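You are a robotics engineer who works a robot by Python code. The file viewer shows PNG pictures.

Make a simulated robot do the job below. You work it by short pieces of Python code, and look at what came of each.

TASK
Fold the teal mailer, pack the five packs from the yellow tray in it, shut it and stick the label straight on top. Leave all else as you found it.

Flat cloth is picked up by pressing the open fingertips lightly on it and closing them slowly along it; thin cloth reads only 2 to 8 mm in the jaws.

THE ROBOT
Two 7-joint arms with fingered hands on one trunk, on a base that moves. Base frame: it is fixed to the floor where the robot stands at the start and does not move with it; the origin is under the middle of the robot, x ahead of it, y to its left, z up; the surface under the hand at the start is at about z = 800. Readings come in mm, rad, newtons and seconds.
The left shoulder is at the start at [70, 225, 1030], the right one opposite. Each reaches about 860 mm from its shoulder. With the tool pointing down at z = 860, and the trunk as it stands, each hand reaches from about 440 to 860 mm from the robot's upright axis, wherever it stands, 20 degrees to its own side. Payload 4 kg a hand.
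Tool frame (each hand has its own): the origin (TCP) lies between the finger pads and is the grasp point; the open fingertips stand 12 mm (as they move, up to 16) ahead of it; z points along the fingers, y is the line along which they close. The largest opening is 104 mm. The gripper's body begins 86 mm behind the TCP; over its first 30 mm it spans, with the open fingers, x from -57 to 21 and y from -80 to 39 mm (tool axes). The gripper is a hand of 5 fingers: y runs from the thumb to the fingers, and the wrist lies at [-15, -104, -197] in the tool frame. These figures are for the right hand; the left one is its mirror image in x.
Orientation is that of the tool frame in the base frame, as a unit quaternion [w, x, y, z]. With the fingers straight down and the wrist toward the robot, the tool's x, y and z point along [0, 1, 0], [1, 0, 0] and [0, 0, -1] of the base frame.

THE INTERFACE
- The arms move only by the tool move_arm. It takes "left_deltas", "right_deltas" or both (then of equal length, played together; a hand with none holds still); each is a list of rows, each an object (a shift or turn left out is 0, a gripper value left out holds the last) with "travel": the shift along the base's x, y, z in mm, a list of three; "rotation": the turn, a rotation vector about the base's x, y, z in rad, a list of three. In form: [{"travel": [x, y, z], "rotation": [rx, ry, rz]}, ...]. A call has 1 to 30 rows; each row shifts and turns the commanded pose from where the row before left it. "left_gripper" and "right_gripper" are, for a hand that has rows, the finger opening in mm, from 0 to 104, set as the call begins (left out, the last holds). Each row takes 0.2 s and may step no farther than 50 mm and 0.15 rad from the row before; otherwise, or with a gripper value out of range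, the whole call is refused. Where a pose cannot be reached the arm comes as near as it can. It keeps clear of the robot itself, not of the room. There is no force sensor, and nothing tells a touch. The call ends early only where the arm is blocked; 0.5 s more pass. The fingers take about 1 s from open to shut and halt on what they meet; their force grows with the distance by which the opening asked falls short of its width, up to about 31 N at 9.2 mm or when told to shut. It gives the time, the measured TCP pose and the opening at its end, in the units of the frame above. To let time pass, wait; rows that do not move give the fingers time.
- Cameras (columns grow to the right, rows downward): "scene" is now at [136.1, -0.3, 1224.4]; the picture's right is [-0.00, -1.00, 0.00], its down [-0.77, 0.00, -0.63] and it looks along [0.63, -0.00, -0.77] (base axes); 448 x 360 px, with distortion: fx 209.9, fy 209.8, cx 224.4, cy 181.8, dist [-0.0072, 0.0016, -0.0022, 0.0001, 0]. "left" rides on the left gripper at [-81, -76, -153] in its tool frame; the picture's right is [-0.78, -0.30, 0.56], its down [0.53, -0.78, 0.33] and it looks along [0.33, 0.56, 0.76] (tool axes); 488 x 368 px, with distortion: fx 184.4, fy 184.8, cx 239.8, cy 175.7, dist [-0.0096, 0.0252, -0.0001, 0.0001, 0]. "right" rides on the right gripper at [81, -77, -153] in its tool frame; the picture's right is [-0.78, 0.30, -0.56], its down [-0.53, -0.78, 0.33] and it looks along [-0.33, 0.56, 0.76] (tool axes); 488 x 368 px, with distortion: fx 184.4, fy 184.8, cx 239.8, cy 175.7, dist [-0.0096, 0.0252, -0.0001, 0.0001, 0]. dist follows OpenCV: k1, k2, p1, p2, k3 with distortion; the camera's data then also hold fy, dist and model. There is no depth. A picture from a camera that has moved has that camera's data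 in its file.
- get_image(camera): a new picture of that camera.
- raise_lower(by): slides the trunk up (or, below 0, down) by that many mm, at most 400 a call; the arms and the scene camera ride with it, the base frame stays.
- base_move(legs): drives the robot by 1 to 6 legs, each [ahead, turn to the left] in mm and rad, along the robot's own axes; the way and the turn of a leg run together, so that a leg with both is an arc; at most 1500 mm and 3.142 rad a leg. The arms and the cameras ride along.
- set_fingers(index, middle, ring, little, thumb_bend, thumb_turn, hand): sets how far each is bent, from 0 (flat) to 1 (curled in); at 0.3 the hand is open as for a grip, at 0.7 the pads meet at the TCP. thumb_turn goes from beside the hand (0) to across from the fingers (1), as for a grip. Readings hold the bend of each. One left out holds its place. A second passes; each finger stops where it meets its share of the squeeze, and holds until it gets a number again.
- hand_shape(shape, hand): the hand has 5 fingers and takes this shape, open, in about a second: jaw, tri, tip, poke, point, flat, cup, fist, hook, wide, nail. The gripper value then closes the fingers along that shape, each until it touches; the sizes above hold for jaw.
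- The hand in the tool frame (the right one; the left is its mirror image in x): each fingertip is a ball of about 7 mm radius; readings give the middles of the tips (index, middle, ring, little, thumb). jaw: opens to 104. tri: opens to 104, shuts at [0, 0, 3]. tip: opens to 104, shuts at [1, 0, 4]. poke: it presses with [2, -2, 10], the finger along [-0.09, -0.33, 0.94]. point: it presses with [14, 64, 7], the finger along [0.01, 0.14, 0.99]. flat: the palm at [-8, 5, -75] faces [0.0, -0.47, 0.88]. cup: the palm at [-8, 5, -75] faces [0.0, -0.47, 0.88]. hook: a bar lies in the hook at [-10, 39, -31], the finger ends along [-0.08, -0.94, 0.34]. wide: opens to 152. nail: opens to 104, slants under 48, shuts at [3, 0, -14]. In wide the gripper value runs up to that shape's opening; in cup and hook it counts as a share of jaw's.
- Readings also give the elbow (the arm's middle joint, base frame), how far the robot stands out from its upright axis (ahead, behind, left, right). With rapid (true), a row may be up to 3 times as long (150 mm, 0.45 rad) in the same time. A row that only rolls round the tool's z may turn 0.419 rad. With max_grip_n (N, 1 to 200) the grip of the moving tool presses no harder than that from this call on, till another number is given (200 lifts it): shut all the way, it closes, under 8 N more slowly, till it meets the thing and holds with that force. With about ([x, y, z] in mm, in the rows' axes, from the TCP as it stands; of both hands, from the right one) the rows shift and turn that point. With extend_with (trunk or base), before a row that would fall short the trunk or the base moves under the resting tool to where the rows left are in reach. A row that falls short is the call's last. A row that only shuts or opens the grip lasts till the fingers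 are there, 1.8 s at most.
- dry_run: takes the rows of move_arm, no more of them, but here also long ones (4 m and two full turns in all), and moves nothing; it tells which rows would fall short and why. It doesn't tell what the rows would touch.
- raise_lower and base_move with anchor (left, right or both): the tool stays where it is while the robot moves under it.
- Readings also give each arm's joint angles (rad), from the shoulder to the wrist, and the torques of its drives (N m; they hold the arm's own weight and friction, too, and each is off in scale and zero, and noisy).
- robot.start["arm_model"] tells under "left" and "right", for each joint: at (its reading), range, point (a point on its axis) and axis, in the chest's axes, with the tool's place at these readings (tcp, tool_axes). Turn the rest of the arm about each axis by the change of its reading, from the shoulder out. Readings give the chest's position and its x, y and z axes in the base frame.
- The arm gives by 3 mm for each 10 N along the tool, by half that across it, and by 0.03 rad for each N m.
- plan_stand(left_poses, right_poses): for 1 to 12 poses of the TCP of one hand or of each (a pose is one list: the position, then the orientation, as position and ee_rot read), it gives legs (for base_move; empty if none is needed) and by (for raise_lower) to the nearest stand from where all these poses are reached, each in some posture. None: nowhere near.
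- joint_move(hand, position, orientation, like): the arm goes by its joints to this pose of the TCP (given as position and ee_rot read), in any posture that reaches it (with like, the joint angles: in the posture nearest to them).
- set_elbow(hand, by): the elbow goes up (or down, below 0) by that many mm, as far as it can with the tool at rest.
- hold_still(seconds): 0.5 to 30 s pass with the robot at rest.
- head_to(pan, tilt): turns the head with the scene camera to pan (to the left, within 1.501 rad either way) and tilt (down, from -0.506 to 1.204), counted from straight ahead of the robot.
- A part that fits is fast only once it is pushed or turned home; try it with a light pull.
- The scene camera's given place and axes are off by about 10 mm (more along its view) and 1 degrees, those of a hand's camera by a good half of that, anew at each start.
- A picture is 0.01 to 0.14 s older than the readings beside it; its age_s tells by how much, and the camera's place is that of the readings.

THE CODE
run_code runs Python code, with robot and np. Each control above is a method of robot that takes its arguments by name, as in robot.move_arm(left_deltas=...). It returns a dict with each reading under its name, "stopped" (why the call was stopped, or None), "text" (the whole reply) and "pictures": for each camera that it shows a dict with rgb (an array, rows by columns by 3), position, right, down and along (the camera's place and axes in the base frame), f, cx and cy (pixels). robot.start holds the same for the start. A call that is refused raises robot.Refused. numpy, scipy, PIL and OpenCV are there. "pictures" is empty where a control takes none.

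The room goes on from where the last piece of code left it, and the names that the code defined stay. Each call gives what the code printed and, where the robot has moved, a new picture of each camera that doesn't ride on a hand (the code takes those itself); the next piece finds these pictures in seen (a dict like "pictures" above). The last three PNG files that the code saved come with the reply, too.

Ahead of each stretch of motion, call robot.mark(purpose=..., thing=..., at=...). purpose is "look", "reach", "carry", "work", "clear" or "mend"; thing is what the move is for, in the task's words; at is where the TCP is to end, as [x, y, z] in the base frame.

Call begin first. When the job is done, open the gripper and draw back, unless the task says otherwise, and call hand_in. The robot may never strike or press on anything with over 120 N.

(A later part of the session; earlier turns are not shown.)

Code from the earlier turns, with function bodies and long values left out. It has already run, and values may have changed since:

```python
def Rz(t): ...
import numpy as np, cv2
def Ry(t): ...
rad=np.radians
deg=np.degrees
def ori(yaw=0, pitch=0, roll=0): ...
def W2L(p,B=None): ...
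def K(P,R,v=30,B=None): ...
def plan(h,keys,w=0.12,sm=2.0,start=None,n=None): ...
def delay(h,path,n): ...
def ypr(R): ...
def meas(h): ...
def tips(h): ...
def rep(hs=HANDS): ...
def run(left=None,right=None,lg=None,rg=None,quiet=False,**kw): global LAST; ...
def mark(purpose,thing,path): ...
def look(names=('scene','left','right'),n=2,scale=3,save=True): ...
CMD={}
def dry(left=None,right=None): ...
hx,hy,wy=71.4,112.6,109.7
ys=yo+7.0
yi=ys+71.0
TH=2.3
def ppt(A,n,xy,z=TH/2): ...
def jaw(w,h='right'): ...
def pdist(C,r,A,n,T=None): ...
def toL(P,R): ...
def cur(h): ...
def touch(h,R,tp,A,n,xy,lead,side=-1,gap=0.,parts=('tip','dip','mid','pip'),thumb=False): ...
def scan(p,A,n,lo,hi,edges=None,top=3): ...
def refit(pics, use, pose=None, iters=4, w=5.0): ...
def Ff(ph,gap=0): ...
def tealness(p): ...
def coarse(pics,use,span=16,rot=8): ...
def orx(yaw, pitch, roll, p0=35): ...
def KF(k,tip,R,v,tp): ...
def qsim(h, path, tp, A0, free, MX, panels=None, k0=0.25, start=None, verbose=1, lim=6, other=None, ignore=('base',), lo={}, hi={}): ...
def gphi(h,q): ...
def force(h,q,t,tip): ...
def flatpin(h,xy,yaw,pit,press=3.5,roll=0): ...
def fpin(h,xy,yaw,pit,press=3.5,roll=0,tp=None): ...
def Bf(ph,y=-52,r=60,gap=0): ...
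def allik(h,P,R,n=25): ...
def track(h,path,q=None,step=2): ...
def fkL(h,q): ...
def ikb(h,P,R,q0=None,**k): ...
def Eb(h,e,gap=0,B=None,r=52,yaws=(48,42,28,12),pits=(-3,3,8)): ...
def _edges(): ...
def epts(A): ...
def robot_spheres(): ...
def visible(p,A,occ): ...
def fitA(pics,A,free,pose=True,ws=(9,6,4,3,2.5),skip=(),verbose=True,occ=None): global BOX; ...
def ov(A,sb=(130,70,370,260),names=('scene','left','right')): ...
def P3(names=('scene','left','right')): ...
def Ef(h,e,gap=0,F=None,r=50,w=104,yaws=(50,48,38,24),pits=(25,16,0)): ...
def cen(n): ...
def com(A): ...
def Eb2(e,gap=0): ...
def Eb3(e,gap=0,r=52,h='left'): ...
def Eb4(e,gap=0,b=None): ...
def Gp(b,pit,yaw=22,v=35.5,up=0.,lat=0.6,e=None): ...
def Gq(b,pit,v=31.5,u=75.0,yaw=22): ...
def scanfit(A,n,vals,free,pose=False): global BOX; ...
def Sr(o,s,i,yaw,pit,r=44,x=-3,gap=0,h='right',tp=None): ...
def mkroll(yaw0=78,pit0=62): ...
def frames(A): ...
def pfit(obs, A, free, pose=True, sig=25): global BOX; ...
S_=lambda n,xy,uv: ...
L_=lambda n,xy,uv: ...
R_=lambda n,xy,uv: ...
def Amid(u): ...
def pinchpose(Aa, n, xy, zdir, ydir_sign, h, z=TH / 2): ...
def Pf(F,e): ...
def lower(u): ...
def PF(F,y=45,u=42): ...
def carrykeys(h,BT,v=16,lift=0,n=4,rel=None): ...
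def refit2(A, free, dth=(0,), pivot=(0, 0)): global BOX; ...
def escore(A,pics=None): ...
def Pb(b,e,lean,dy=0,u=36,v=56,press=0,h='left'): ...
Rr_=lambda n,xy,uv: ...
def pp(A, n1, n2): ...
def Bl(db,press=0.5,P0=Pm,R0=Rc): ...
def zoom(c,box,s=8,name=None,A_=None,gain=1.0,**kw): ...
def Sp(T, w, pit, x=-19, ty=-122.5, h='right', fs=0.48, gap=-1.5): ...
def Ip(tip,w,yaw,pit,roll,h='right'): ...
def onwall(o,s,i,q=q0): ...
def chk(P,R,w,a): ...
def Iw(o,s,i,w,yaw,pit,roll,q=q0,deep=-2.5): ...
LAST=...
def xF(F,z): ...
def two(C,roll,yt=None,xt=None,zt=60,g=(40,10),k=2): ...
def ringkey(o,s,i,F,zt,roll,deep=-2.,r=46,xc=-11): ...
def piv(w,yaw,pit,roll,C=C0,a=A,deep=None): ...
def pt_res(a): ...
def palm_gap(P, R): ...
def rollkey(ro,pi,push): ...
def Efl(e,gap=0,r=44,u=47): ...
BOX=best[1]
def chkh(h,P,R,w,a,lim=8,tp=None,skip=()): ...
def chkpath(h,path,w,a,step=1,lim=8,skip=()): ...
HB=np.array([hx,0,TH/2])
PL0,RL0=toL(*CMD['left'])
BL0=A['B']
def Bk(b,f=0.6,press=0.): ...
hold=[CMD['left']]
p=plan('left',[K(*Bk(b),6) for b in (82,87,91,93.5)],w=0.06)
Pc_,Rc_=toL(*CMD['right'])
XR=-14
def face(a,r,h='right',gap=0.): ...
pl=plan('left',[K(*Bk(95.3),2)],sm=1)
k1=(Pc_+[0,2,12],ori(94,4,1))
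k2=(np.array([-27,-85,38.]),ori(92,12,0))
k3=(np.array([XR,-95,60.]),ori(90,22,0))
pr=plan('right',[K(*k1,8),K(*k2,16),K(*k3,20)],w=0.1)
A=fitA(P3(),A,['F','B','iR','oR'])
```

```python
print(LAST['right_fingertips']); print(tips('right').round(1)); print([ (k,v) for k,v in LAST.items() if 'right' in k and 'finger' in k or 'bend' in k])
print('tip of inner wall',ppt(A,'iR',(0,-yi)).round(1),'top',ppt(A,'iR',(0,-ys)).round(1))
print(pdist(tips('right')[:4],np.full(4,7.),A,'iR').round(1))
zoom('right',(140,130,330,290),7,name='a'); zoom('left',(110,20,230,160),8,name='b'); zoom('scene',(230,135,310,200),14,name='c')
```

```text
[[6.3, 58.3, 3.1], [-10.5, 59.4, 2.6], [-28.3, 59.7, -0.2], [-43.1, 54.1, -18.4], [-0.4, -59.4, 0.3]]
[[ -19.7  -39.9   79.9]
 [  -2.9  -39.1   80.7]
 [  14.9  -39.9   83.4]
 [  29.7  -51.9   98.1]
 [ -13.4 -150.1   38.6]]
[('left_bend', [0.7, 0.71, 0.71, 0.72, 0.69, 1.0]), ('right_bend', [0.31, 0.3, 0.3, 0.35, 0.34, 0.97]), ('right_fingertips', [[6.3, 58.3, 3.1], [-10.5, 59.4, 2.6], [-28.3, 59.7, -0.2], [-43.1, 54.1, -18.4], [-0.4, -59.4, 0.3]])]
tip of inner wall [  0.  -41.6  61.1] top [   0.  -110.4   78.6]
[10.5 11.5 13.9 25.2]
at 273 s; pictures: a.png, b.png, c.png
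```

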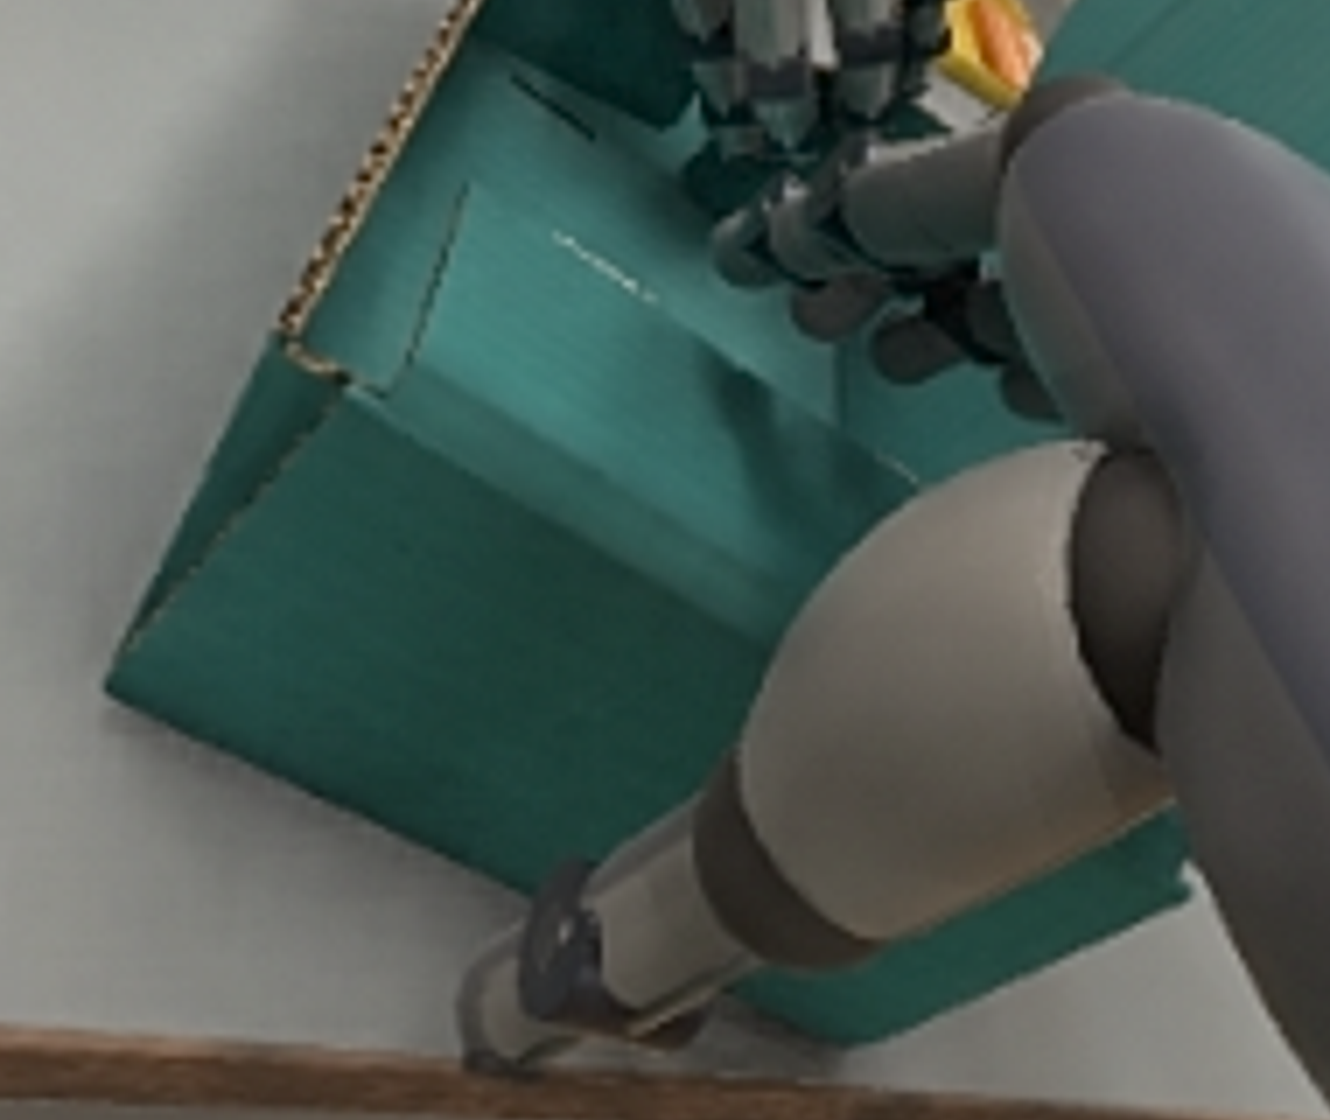

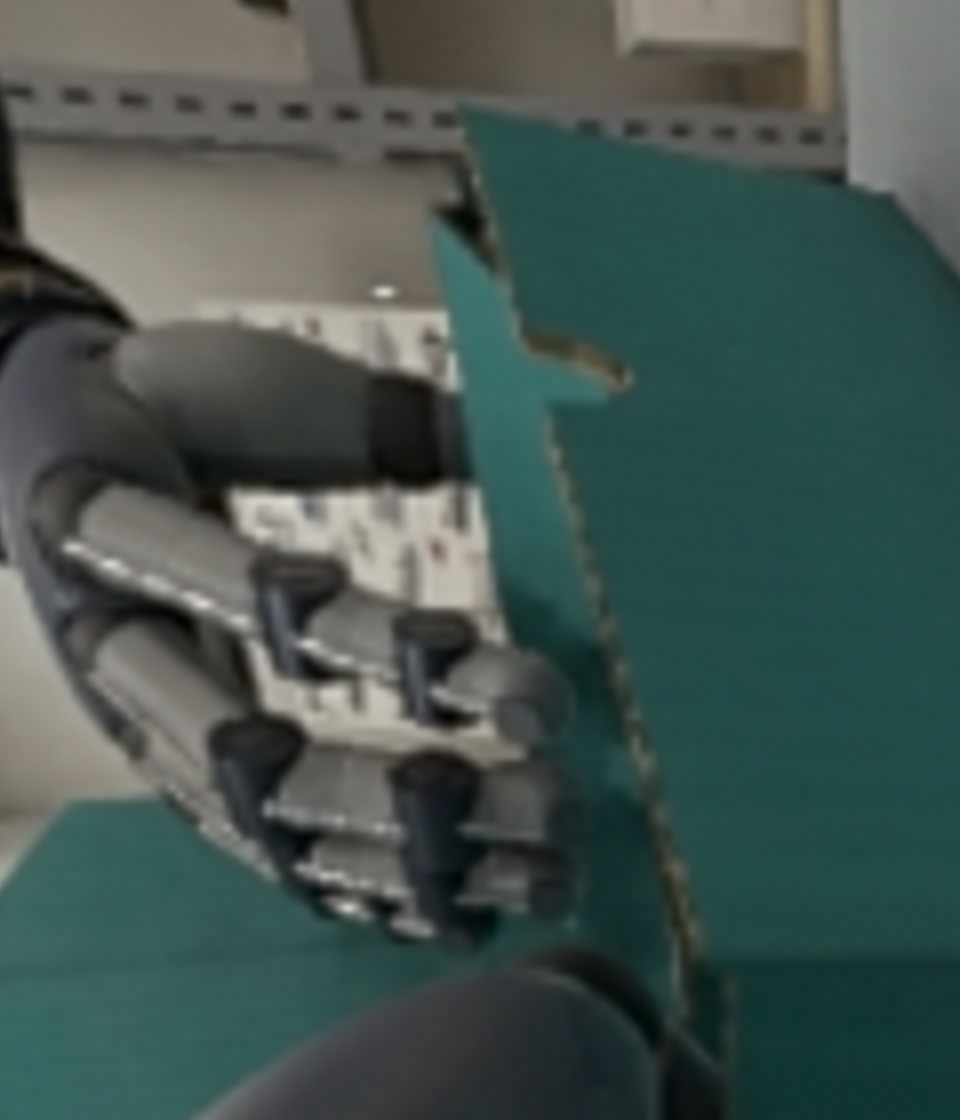

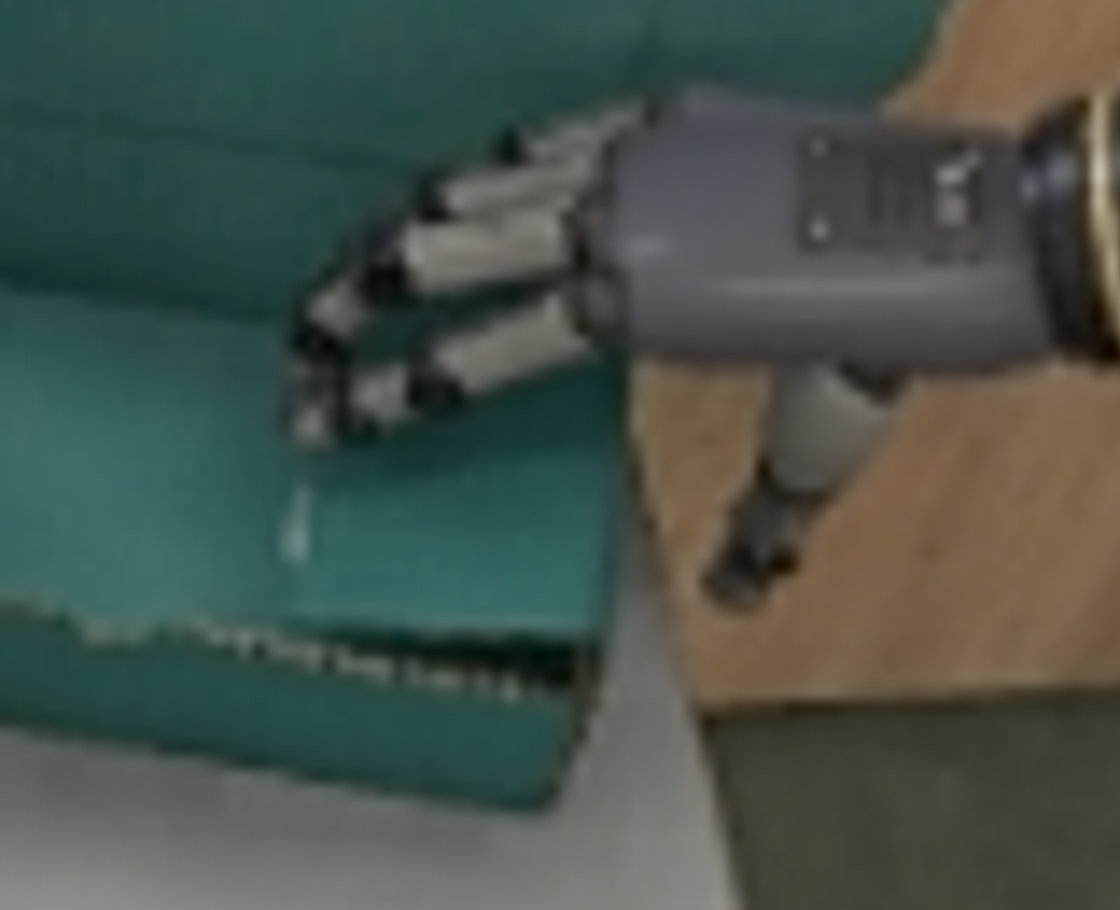

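```python
def arc(T,r,h='right',sfrac=0.5,pen=1.0,o=90):
    # centre of a fingertip that presses on the inner wall at r from its hinge
    sg=1 if h=='right' else -1; c='R' if sg>0 else 'L'; a=dict(A,**{'o'+c:o,'s'+c:T*sfrac,'i'+c:T*(1-sfrac)}); Rp,t=frames(a)['i'+c]
    return Rp@np.array([0,-sg*(ys+r),-7+pen])+t,a
def span(T,r,w,x,ty=-121.5,h='right',sfrac=0.5,pen=1.0):
    # hand pose with the fingertips there and the thumb against the outer wall
    sg=1 if h=='right' else -1; C,a=arc(T,r,h,sfrac,pen); tp=jaw(w,h); f=(tp[0]+tp[1])/2; d=(f-tp[4])[1:]; L=np.hypot(*d)
    dy=sg*C[1]-ty; pit=deg(np.arccos(min(1,dy/L)))+deg(np.arctan2(d[1],d[0])); R=ori(sg*90,pit); P=C-R@f; P[0]=x
    return P,R,a
for T,r,w in ((103,42,46),(112,42,46),(122,42,46),(132,42,46),(132,42,40),(145,43,32),(160,44,21),(172,45,12.5),(180,45,9)):
    P,R,a=span(T,r,w,XR); print(T,end=' '); chkh('right',P,R,w,a,5)
```

```text
103 r 46 [90.  21.6  0. ] [-14. -94.  69.] idx [-20. -65.  77.] thumb [ -14. -122.   55.] ['eFR~tip4 3', 'oR~tip4 0', 'iR~tip1 -1']
112 r 46 [90.  23.1  0. ] [-14. -94.  61.] idx [-20. -65.  69.] thumb [ -14. -122.   47.] ['eFR~tip4 3', 'oR~tip4 0', 'iR~tip1 -1']
122 r 46 [90.  27.5  0. ] [-14. -95.  51.] idx [-20. -67.  62.] thumb [ -14. -122.   35.] ['eFR~tip4 3', 'oR~tip4 0', 'iR~tip0 -1']
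132 r 46 [90.  33.5  0. ] [-14. -97.  41.] idx [-20. -71.  55.] thumb [ -14. -121.   22.] ['eFR~tip4 3', 'oR~tip4 0', 'iR~tip0 -1']
132 r 40 [90.  21.8  0. ] [-14. -97.  48.] idx [-20. -70.  55.] thumb [ -14. -122.   35.] ['eFR~tip4 3', 'oR~tip4 0', 'iR~tip0 -1']
145 r 32 [90.  11.5  0. ] [-14. -99.  45.] idx [-20. -76.  46.] thumb [ -14. -122.   37.] ['eFR~tip4 3', 'oR~tip4 0', 'iR~tip0 -1']
160 r 21 [90.   1.7  0. ] [ -14. -102.   40.] idx [-20. -84.  37.] thumb [ -14. -120.   37.] ['eFR~tip4 1', 'oR~tip4 -1', 'iR~tip0 -1']
172 r 12.5 [90.   2.2  0. ] [ -14. -106.   35.] idx [-20. -92.  31.] thumb [ -14. -120.   31.] ['eFR~tip4 1', 'oR~tip4 -2', 'iR~tip0 -1']
180 r 9 [90.  18.4  0. ] [ -14. -111.   30.] idx [-20. -99.  29.] thumb [ -14. -121.   23.] ['eFR~tip0 3', 'eBR~tip3 0', 'oR~tip4 0', 'sR~pip3 0', 'iR~tip3 -4']
at 273 s; pictures: none, as the robot has not moved
```

```python
P0_,R0_,_=span(103,42,46,XR)
pr=[K(P0_+[0,-5,5],R0_)[:2]]*2
mark('work','teal mailer: roll the right inner wall down',[K(*span(132,42,44,XR)[:2])[:2]])
run(right=pr,rg=46,quiet=True)
pr=plan('right',[K(P0_+[0,-1,0],R0_,5),K(*span(112,42,46,XR)[:2],5),K(*span(122,42,46,XR)[:2],5),K(*span(128,42,46,XR)[:2],5)],w=0.06)
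pl=delay('left',plan('left',[K(*Bk(90.5),3)],sm=1),1)
print(len(pr),len(pl)); run(left=pl,right=pr)
look(save=False); A=fitA(P3(),dict(A,oR=89,sR=60,iR=68,B=89.5),['F','B','iR','oR']); print(escore(A),tips('right').round()); ov(A,names=('left','right'))
```

```text
8 4
t 275.5 stopped: None
  left at [ 13.9 109.6  37.2] ypr [-94.4  -0.7  43.1] err [ 0.9 -1.4 -0.9] rot [-0.001 -0.003  0.002] w 0.0
    q [0.826, 0.456, -1.203, 1.274, 1.571, -0.571, -1.806] tq [19.34, 2.18, 7.12, 3.73, 0.08, 0.59, -0.07] elbow [-375.  351.  263.]
  right at [-12.  -95.   46.1] ypr [89.9 30.9 -0.2] err [2.  1.5 0.9] rot [-0.001 -0.003 -0.001] w 47.0
    q [0.386, 0.564, -0.408, 1.253, 1.843, -1.143, -1.508] tq [12.2, 5.82, 2.22, 4.59, 0.69, -0.18, -0.04] elbow [-284. -399.  207.]
shift [1.3 3.4 0.5] {'F': '80.5(0.2)', 'B': '90.8(0.1)', 'iR': '65.9(0.6)', 'oR': '87.0(0.5)'} n [306, 230, 246] rms 0.49
0.9032813326019357 [[ -20.  -71.   59.]
 [  -3.  -69.   59.]
 [  14.  -73.   62.]
 [  29.  -76.   74.]
 [ -15. -123.   27.]]
at 275 s; pictures: scene, left.png, right.png
```

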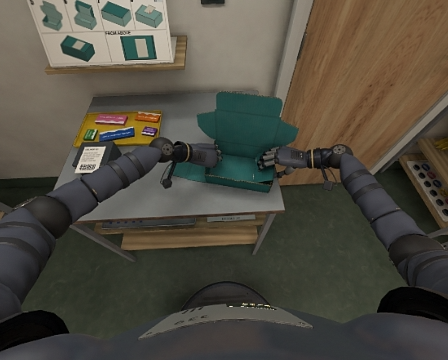

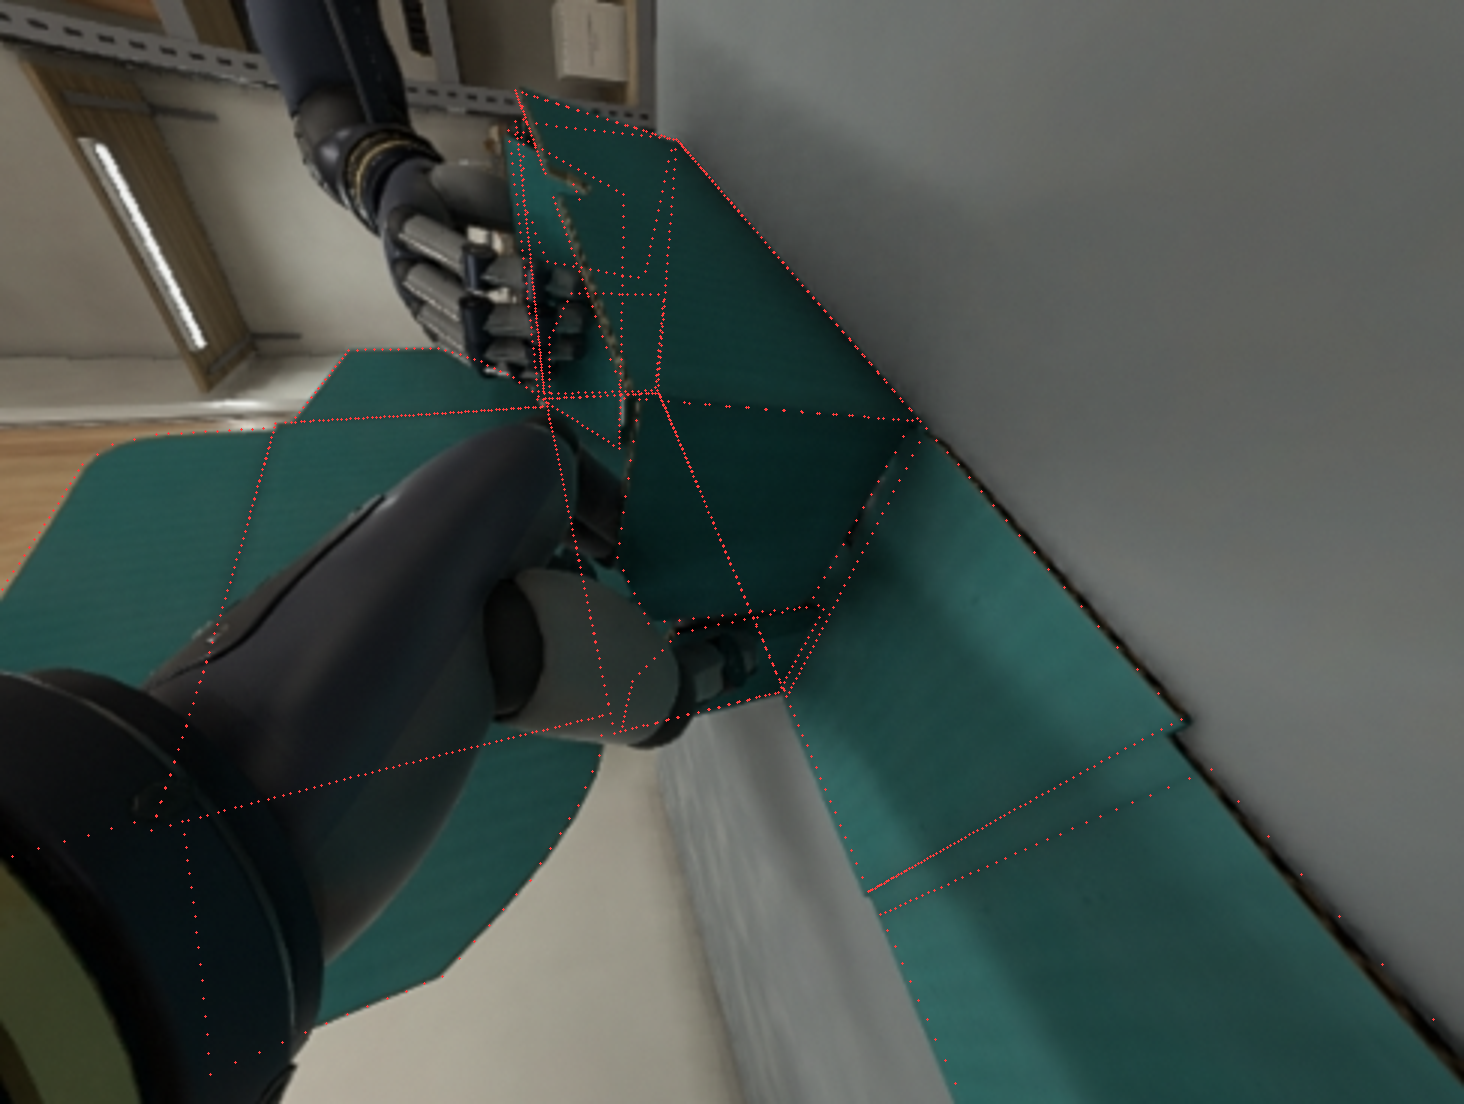

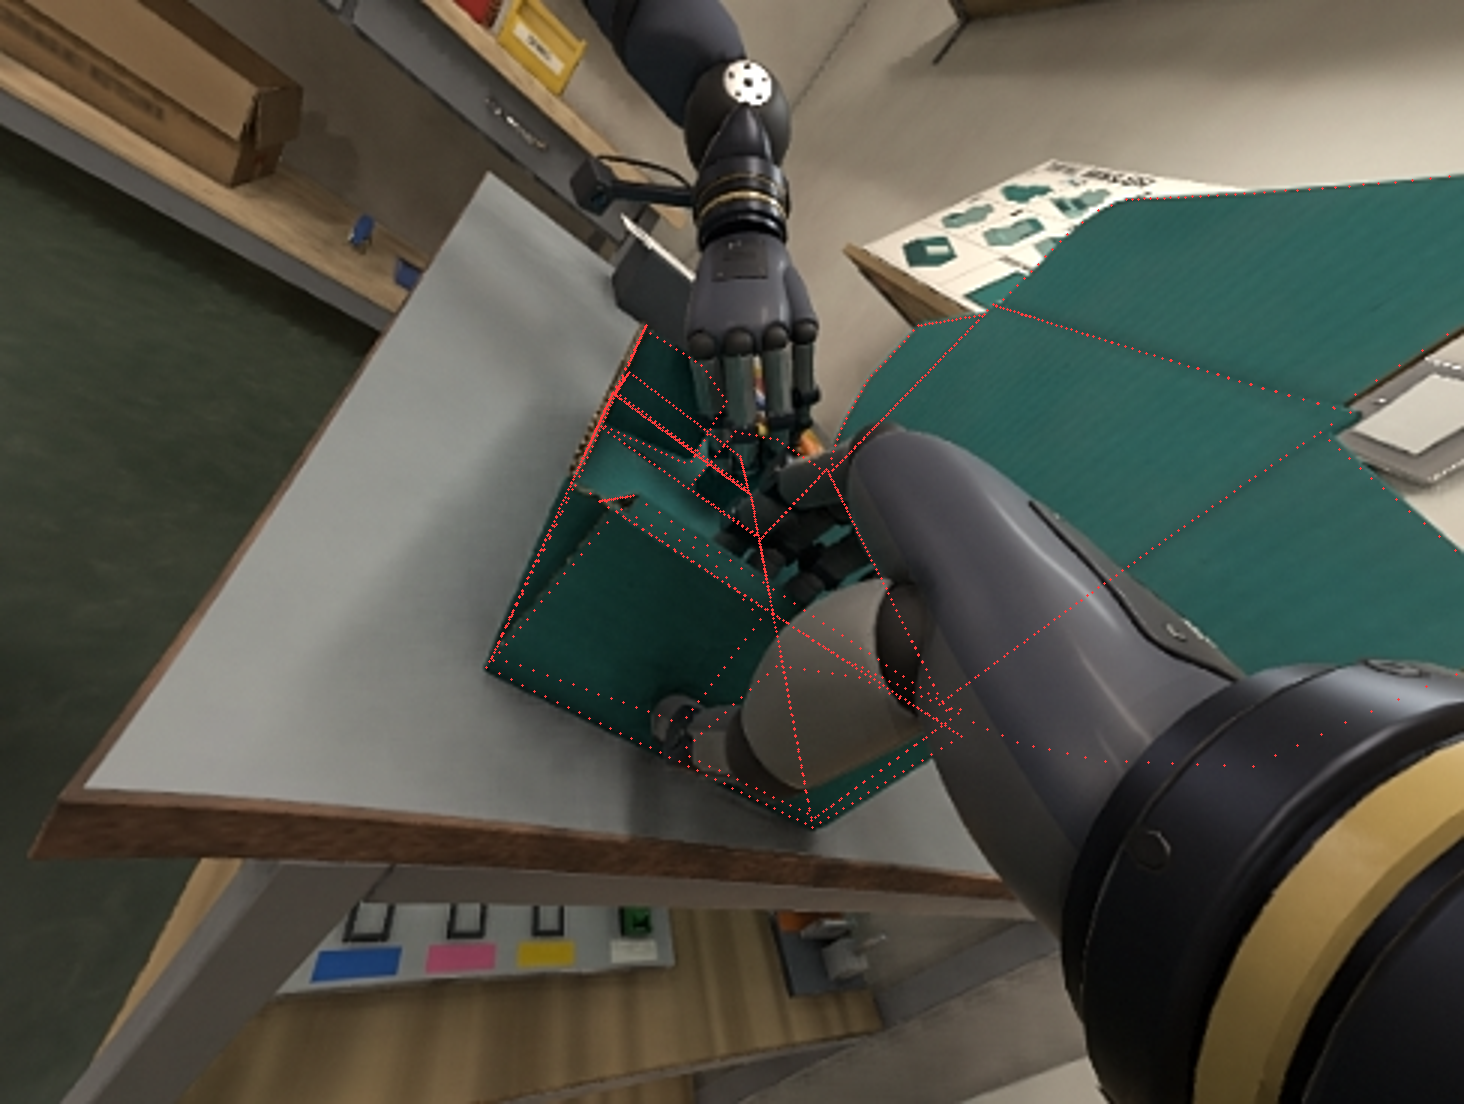

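```python
print(toL(*CMD['right'])[0].round(1))
keys=[K((XR,-104,41),ori(90,22,0),8),K((XR,-110,33),ori(90,10,0),8)]
pr=plan('right',keys,w=0.125,sm=1)
for P,R in pr: print(W2L(P).round(1),ypr(Rz(-BOX[3])@R))
mark('work','teal mailer: press the right inner wall out against the ears',pr)
run(right=pr,rg=0,max_grip_n=14); rep(('left',))
look(save=False); A=fitA(P3(),dict(A,oR=90,sR=75,iR=102,F=84),['F','B','oR']); print(escore(A),tips('right').round(1)); ov(A,names=('left','right')); zoom('scene',(200,120,320,210),10)
```

```text
[-16.2 -99.7  45.2]
[ -15.3 -101.4   43.6] [89.7 27.5 -0. ]
[ -14.1 -104.8   39.9] [90.  20.5 -0. ]
[ -14.  -108.3   35.3] [90.  13.5  0. ]
[ -14. -110.   33.] [90. 10.  0.]
t 276.9 stopped: None
  right at [ -12.  -106.    41.6] ypr [90.1 10.9 -0.5] err [2.  4.  8.6] rot [ 0.016 -0.009  0.001] w 41.7
    q [0.522, 0.642, -0.625, 1.386, 1.539, -1.105, -1.159] tq [7.3, 8.86, 0.8, 0.17, -0.92, -0.67, -0.06] elbow [-257. -412.  236.]
t 276.9 stopped: None
  left at [ 13.4 106.5  37.3] ypr [-94.7  -0.6  43.2] err [ 0.7 -0.9 -0.8] rot [-0.003 -0.006  0.003] w 0.0
    q [0.826, 0.454, -1.201, 1.271, 1.573, -0.572, -1.81] tq [18.41, 3.1, 5.86, 3.81, 0.11, 0.13, 0.14] elbow [-377.  348.  263.]
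shift [-0.1 -0.3  0.1] {'F': '81.6(0.2)', 'B': '90.5(0.1)', 'oR': '87.3(0.5)'} n [289, 245, 207] rms 0.48
0.8934501588956727 [[ -17.7  -69.    46.1]
 [  -0.8  -69.7   44.4]
 [  15.1  -73.2   48. ]
 [  29.9  -80.4   59.9]
 [ -11.9 -123.    35.1]]
at 277 s; pictures: scene, left.png, right.png, scene.png
```

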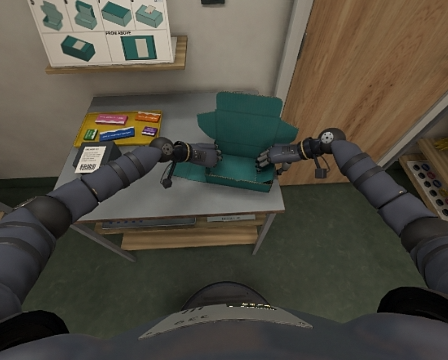

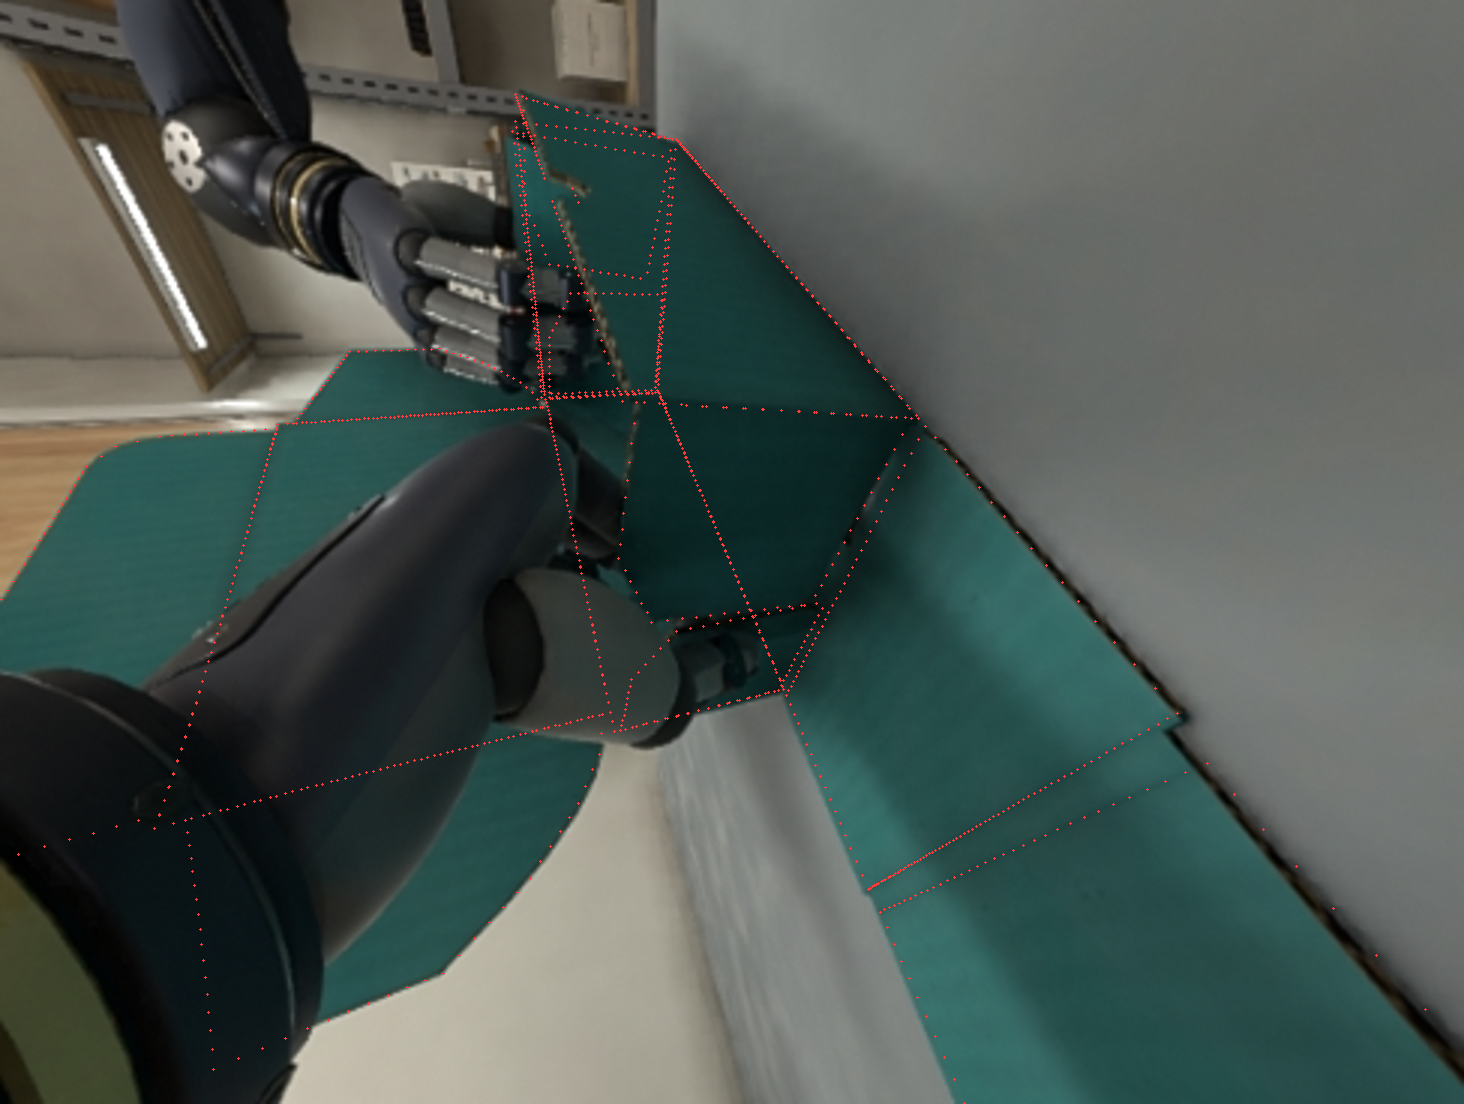

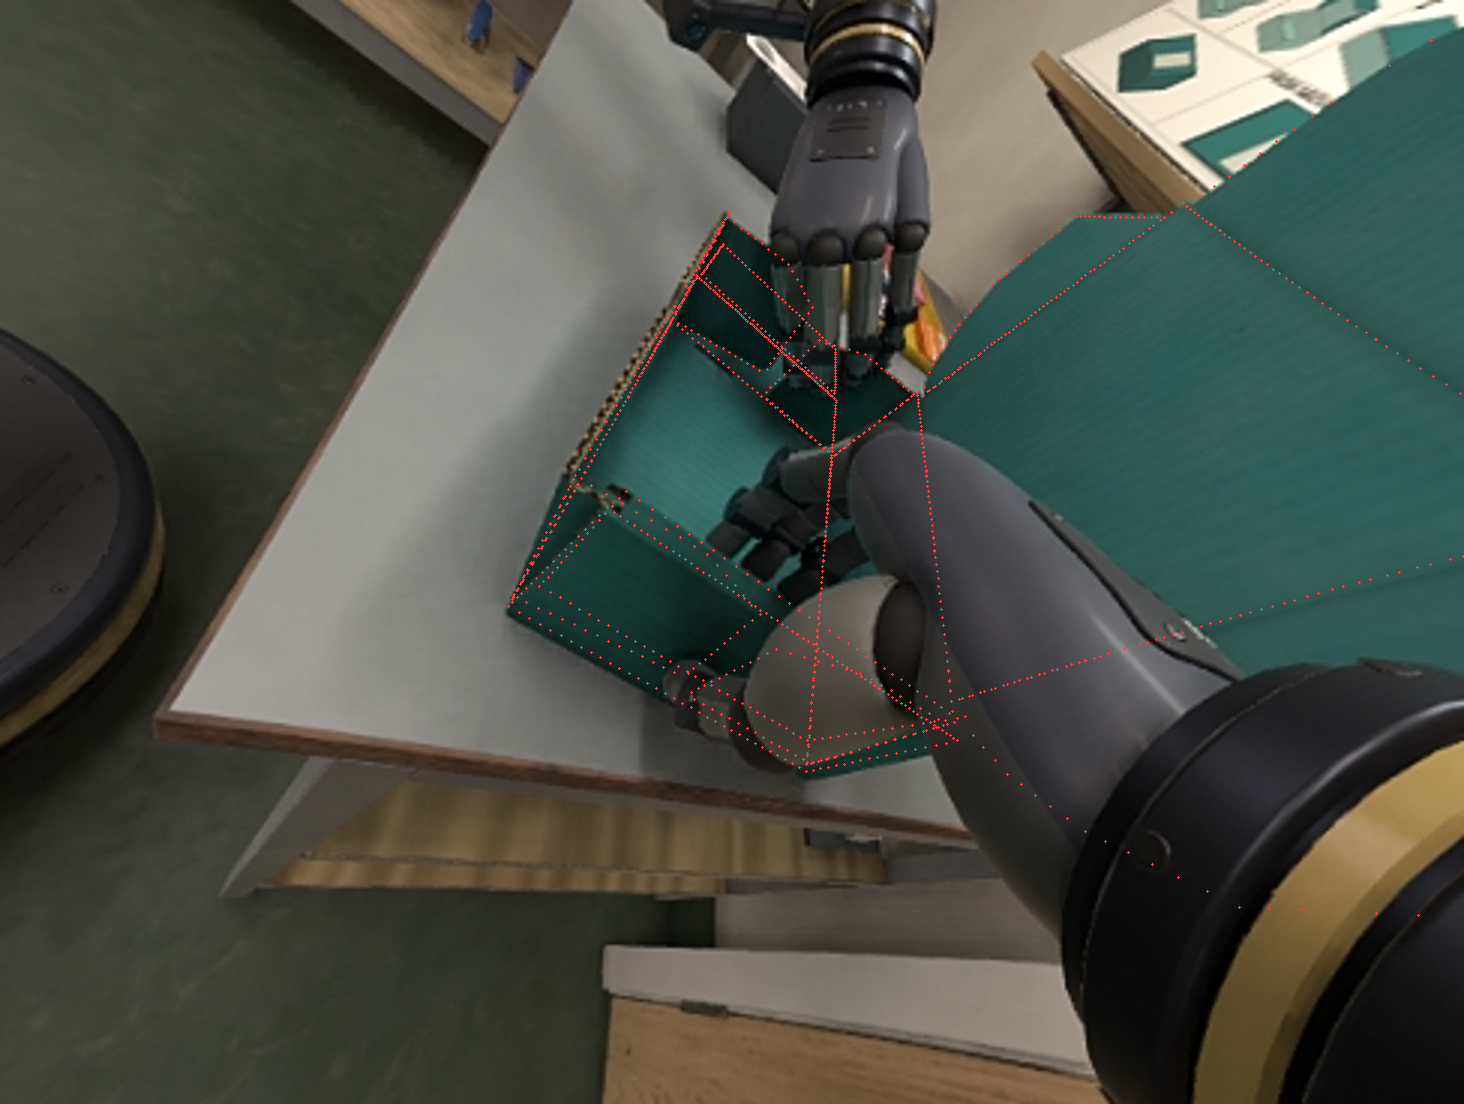

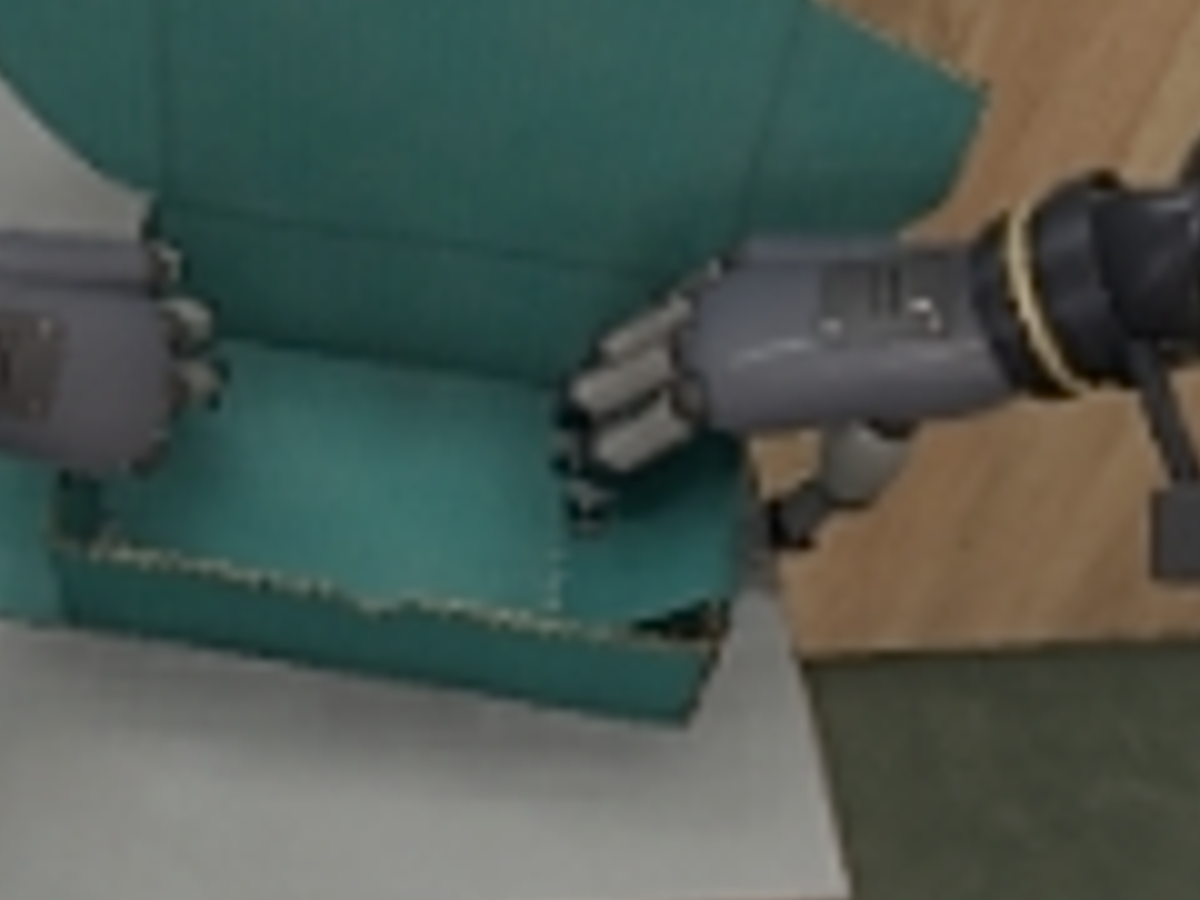

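```python
look(n=8,save=False)
a=dict(A,sR=62,iR=80)
zoom('right',(175,145,235,195),20,name='a',gain=1.8); zoom('right',(175,145,235,195),20,name='b',A_=a,gain=1.8,only=('F','eFR','oR','sR','iR')); zoom('left',(155,20,215,90),16,name='c',gain=1.8)
```

```text
at 277 s; pictures: a.png, b.png, c.png
```

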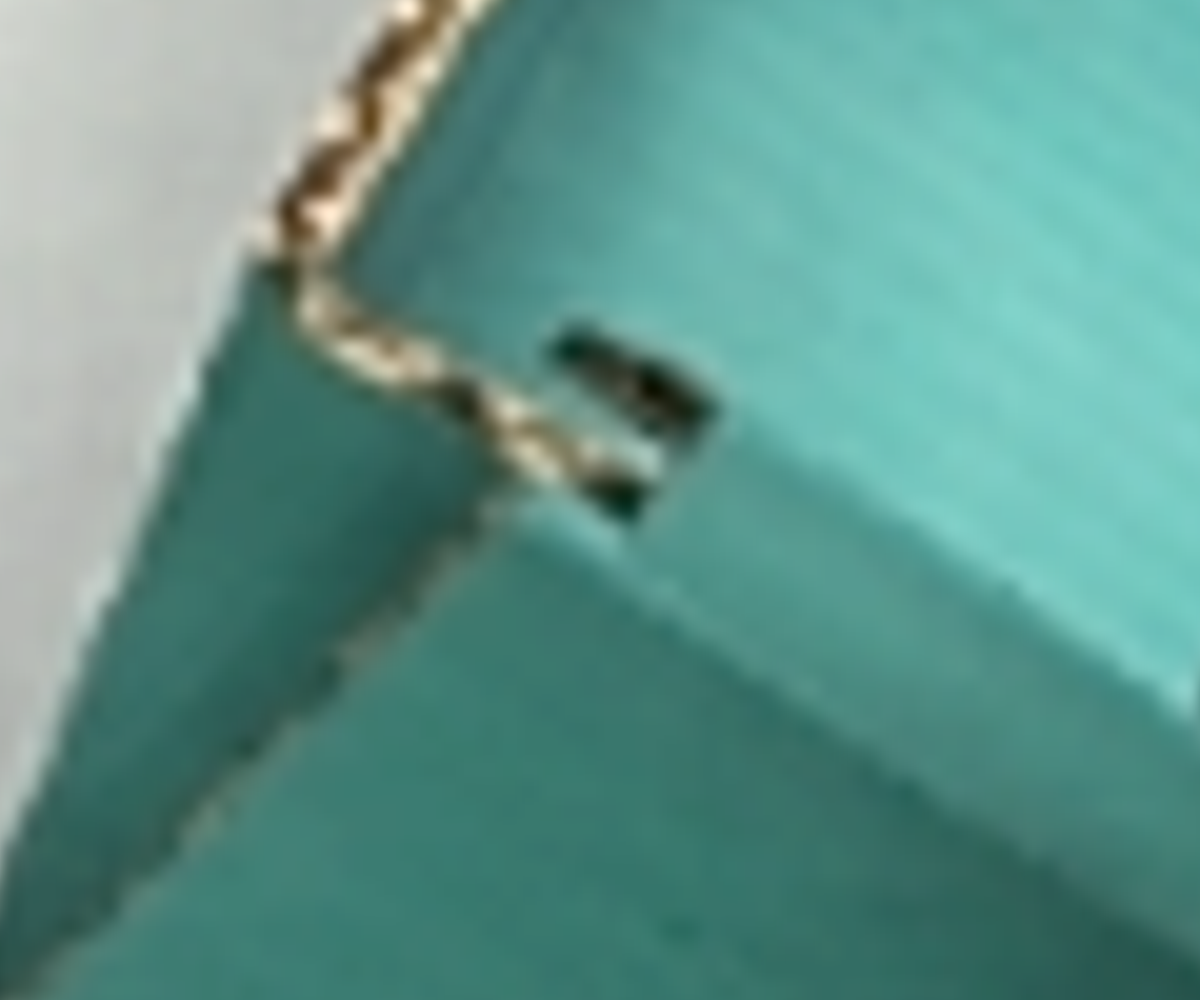

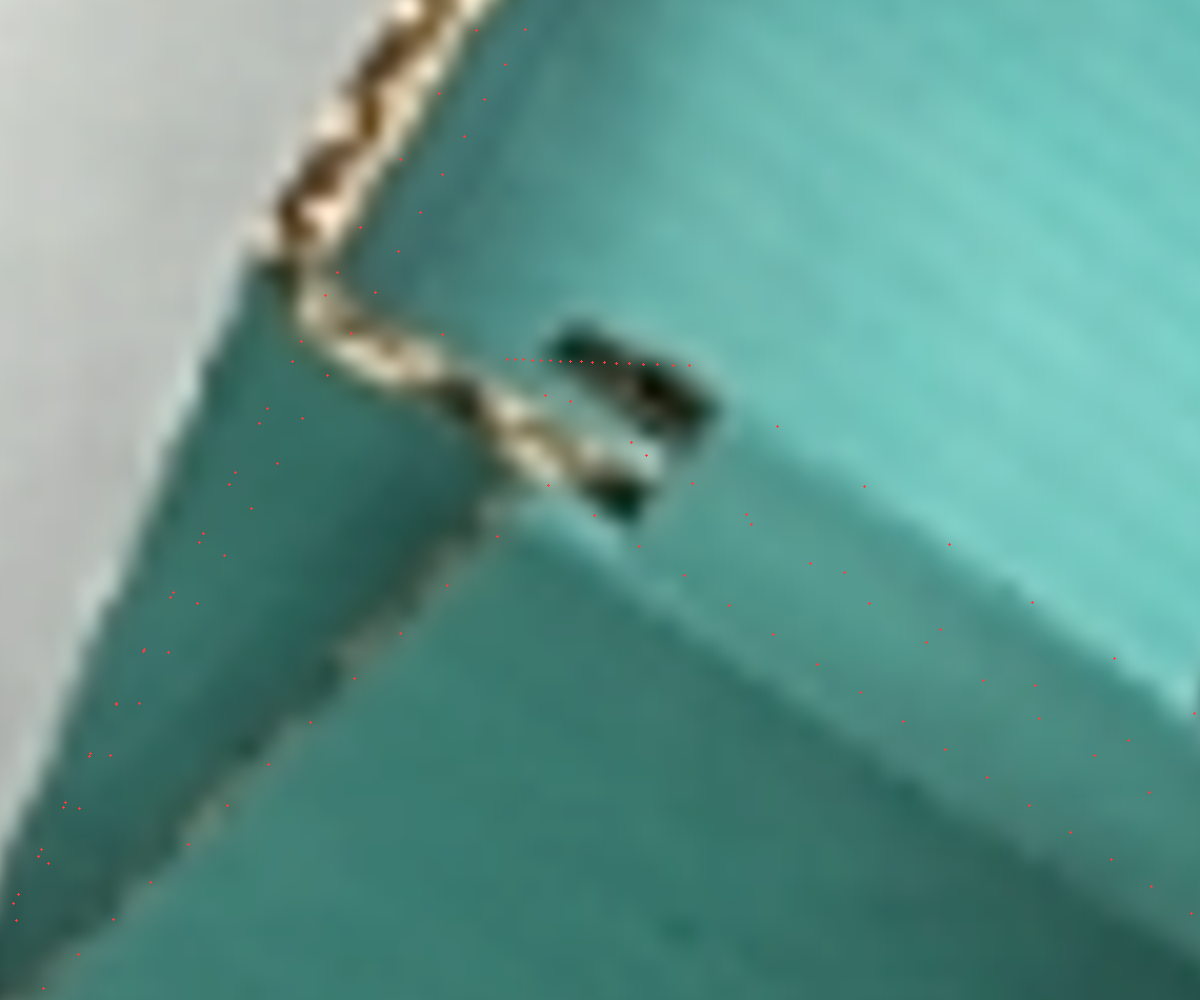

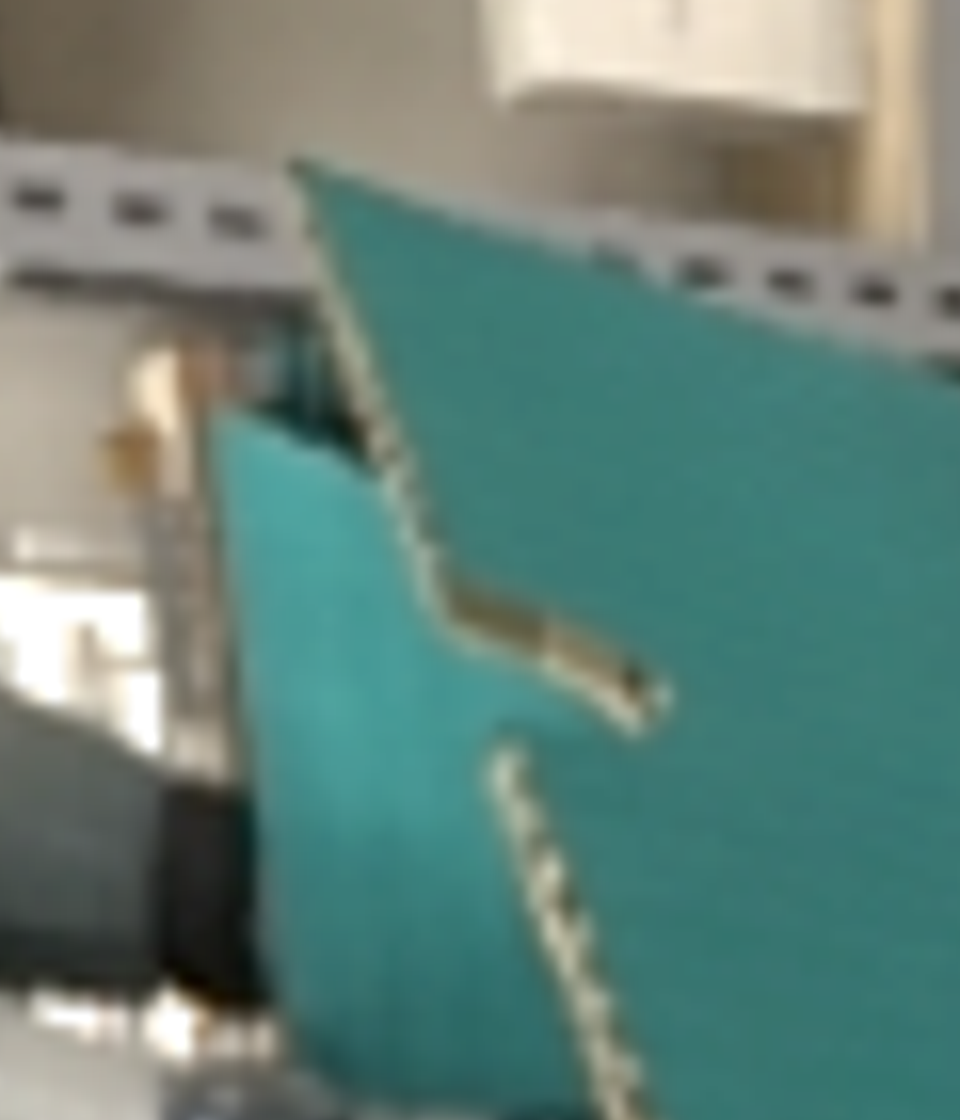

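```python
Pl_,Rl_=toL(*CMD['left'])
P1_=HB+Ry(rad(1.6))@(Pl_-HB)
pl=[K(P1_,Ry(rad(1))@Rl_)[:2]]
mark('mend','teal mailer: ease the back wall off the roll',pl); run(left=pl); rep(('right',))
look(save=False); A=fitA(P3(),dict(A,sR=62,iR=80,oR=89),['F','B','eFL']); print(escore(A))
def Pfe(F,e,lean,u=37,v=47,h='left'):
    sg=1 if h=='left' else -1; n='eF'+('L' if sg>0 else 'R')
    X=ppt(dict(A,F=F,**{n:e}),n,(-hx-u,sg*(wy+v))); R=Rz(rad(-sg*(e-90)))@Ry(-rad(lean))@ori(-sg*90)
    return X-R@np.array([0,-2.5,3.]),R
for F in (A['F'],86,90): chkh('left',*Pfe(F,88,16),4,dict(A,F=F,eFL=88))
```

```text
t 277.6 stopped: None
  left at [ 14.1 108.2  38.2] ypr [-95.1  -0.5  41.9] err [ 0.   0.4 -1.5] rot [-0.002  0.001 -0.003] w 0.0
    q [0.836, 0.447, -1.199, 1.258, 1.585, -0.599, -1.806] tq [20.87, 2.88, 6.76, 4.89, 0.11, 0.69, -0.01] elbow [-373.  350.  263.]
t 277.6 stopped: None
  right at [ -12.1 -105.8   41.4] ypr [89.9 11.  -0.5] err [1.9 3.8 8.4] rot [ 0.018 -0.008 -0.001] w 42.9
    q [0.522, 0.642, -0.625, 1.384, 1.539, -1.105, -1.159] tq [8.25, 7.91, 0.84, -0.88, -0.91, -0.82, -0.07] elbow [-257. -411.  236.]
shift [-0.3 -0.5  0.1] {'F': '81.8(0.2)', 'B': '89.5(0.1)', 'eFL': '83.3(0.6)'} n [290, 237, 218] rms 0.49
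0.9164878127363486
l 4 [-88.  -0.  16.] [-31. 109.  47.] idx [-35. 100.  42.] thumb [-30. 119.  44.] ['eFL~tip4 -1', 'eBL~tip2 6']
l 4 [-88.  -0.  16.] [-28. 109.  44.] idx [-32. 100.  39.] thumb [-27. 119.  41.] ['eFL~tip4 -1', 'eBL~tip2 4']
l 4 [-88.  -0.  16.] [-25. 109.  41.] idx [-30. 100.  36.] thumb [-25. 119.  38.] ['eFL~tip4 -1', 'eBL~tip2 3']
at 278 s; pictures: scene
```

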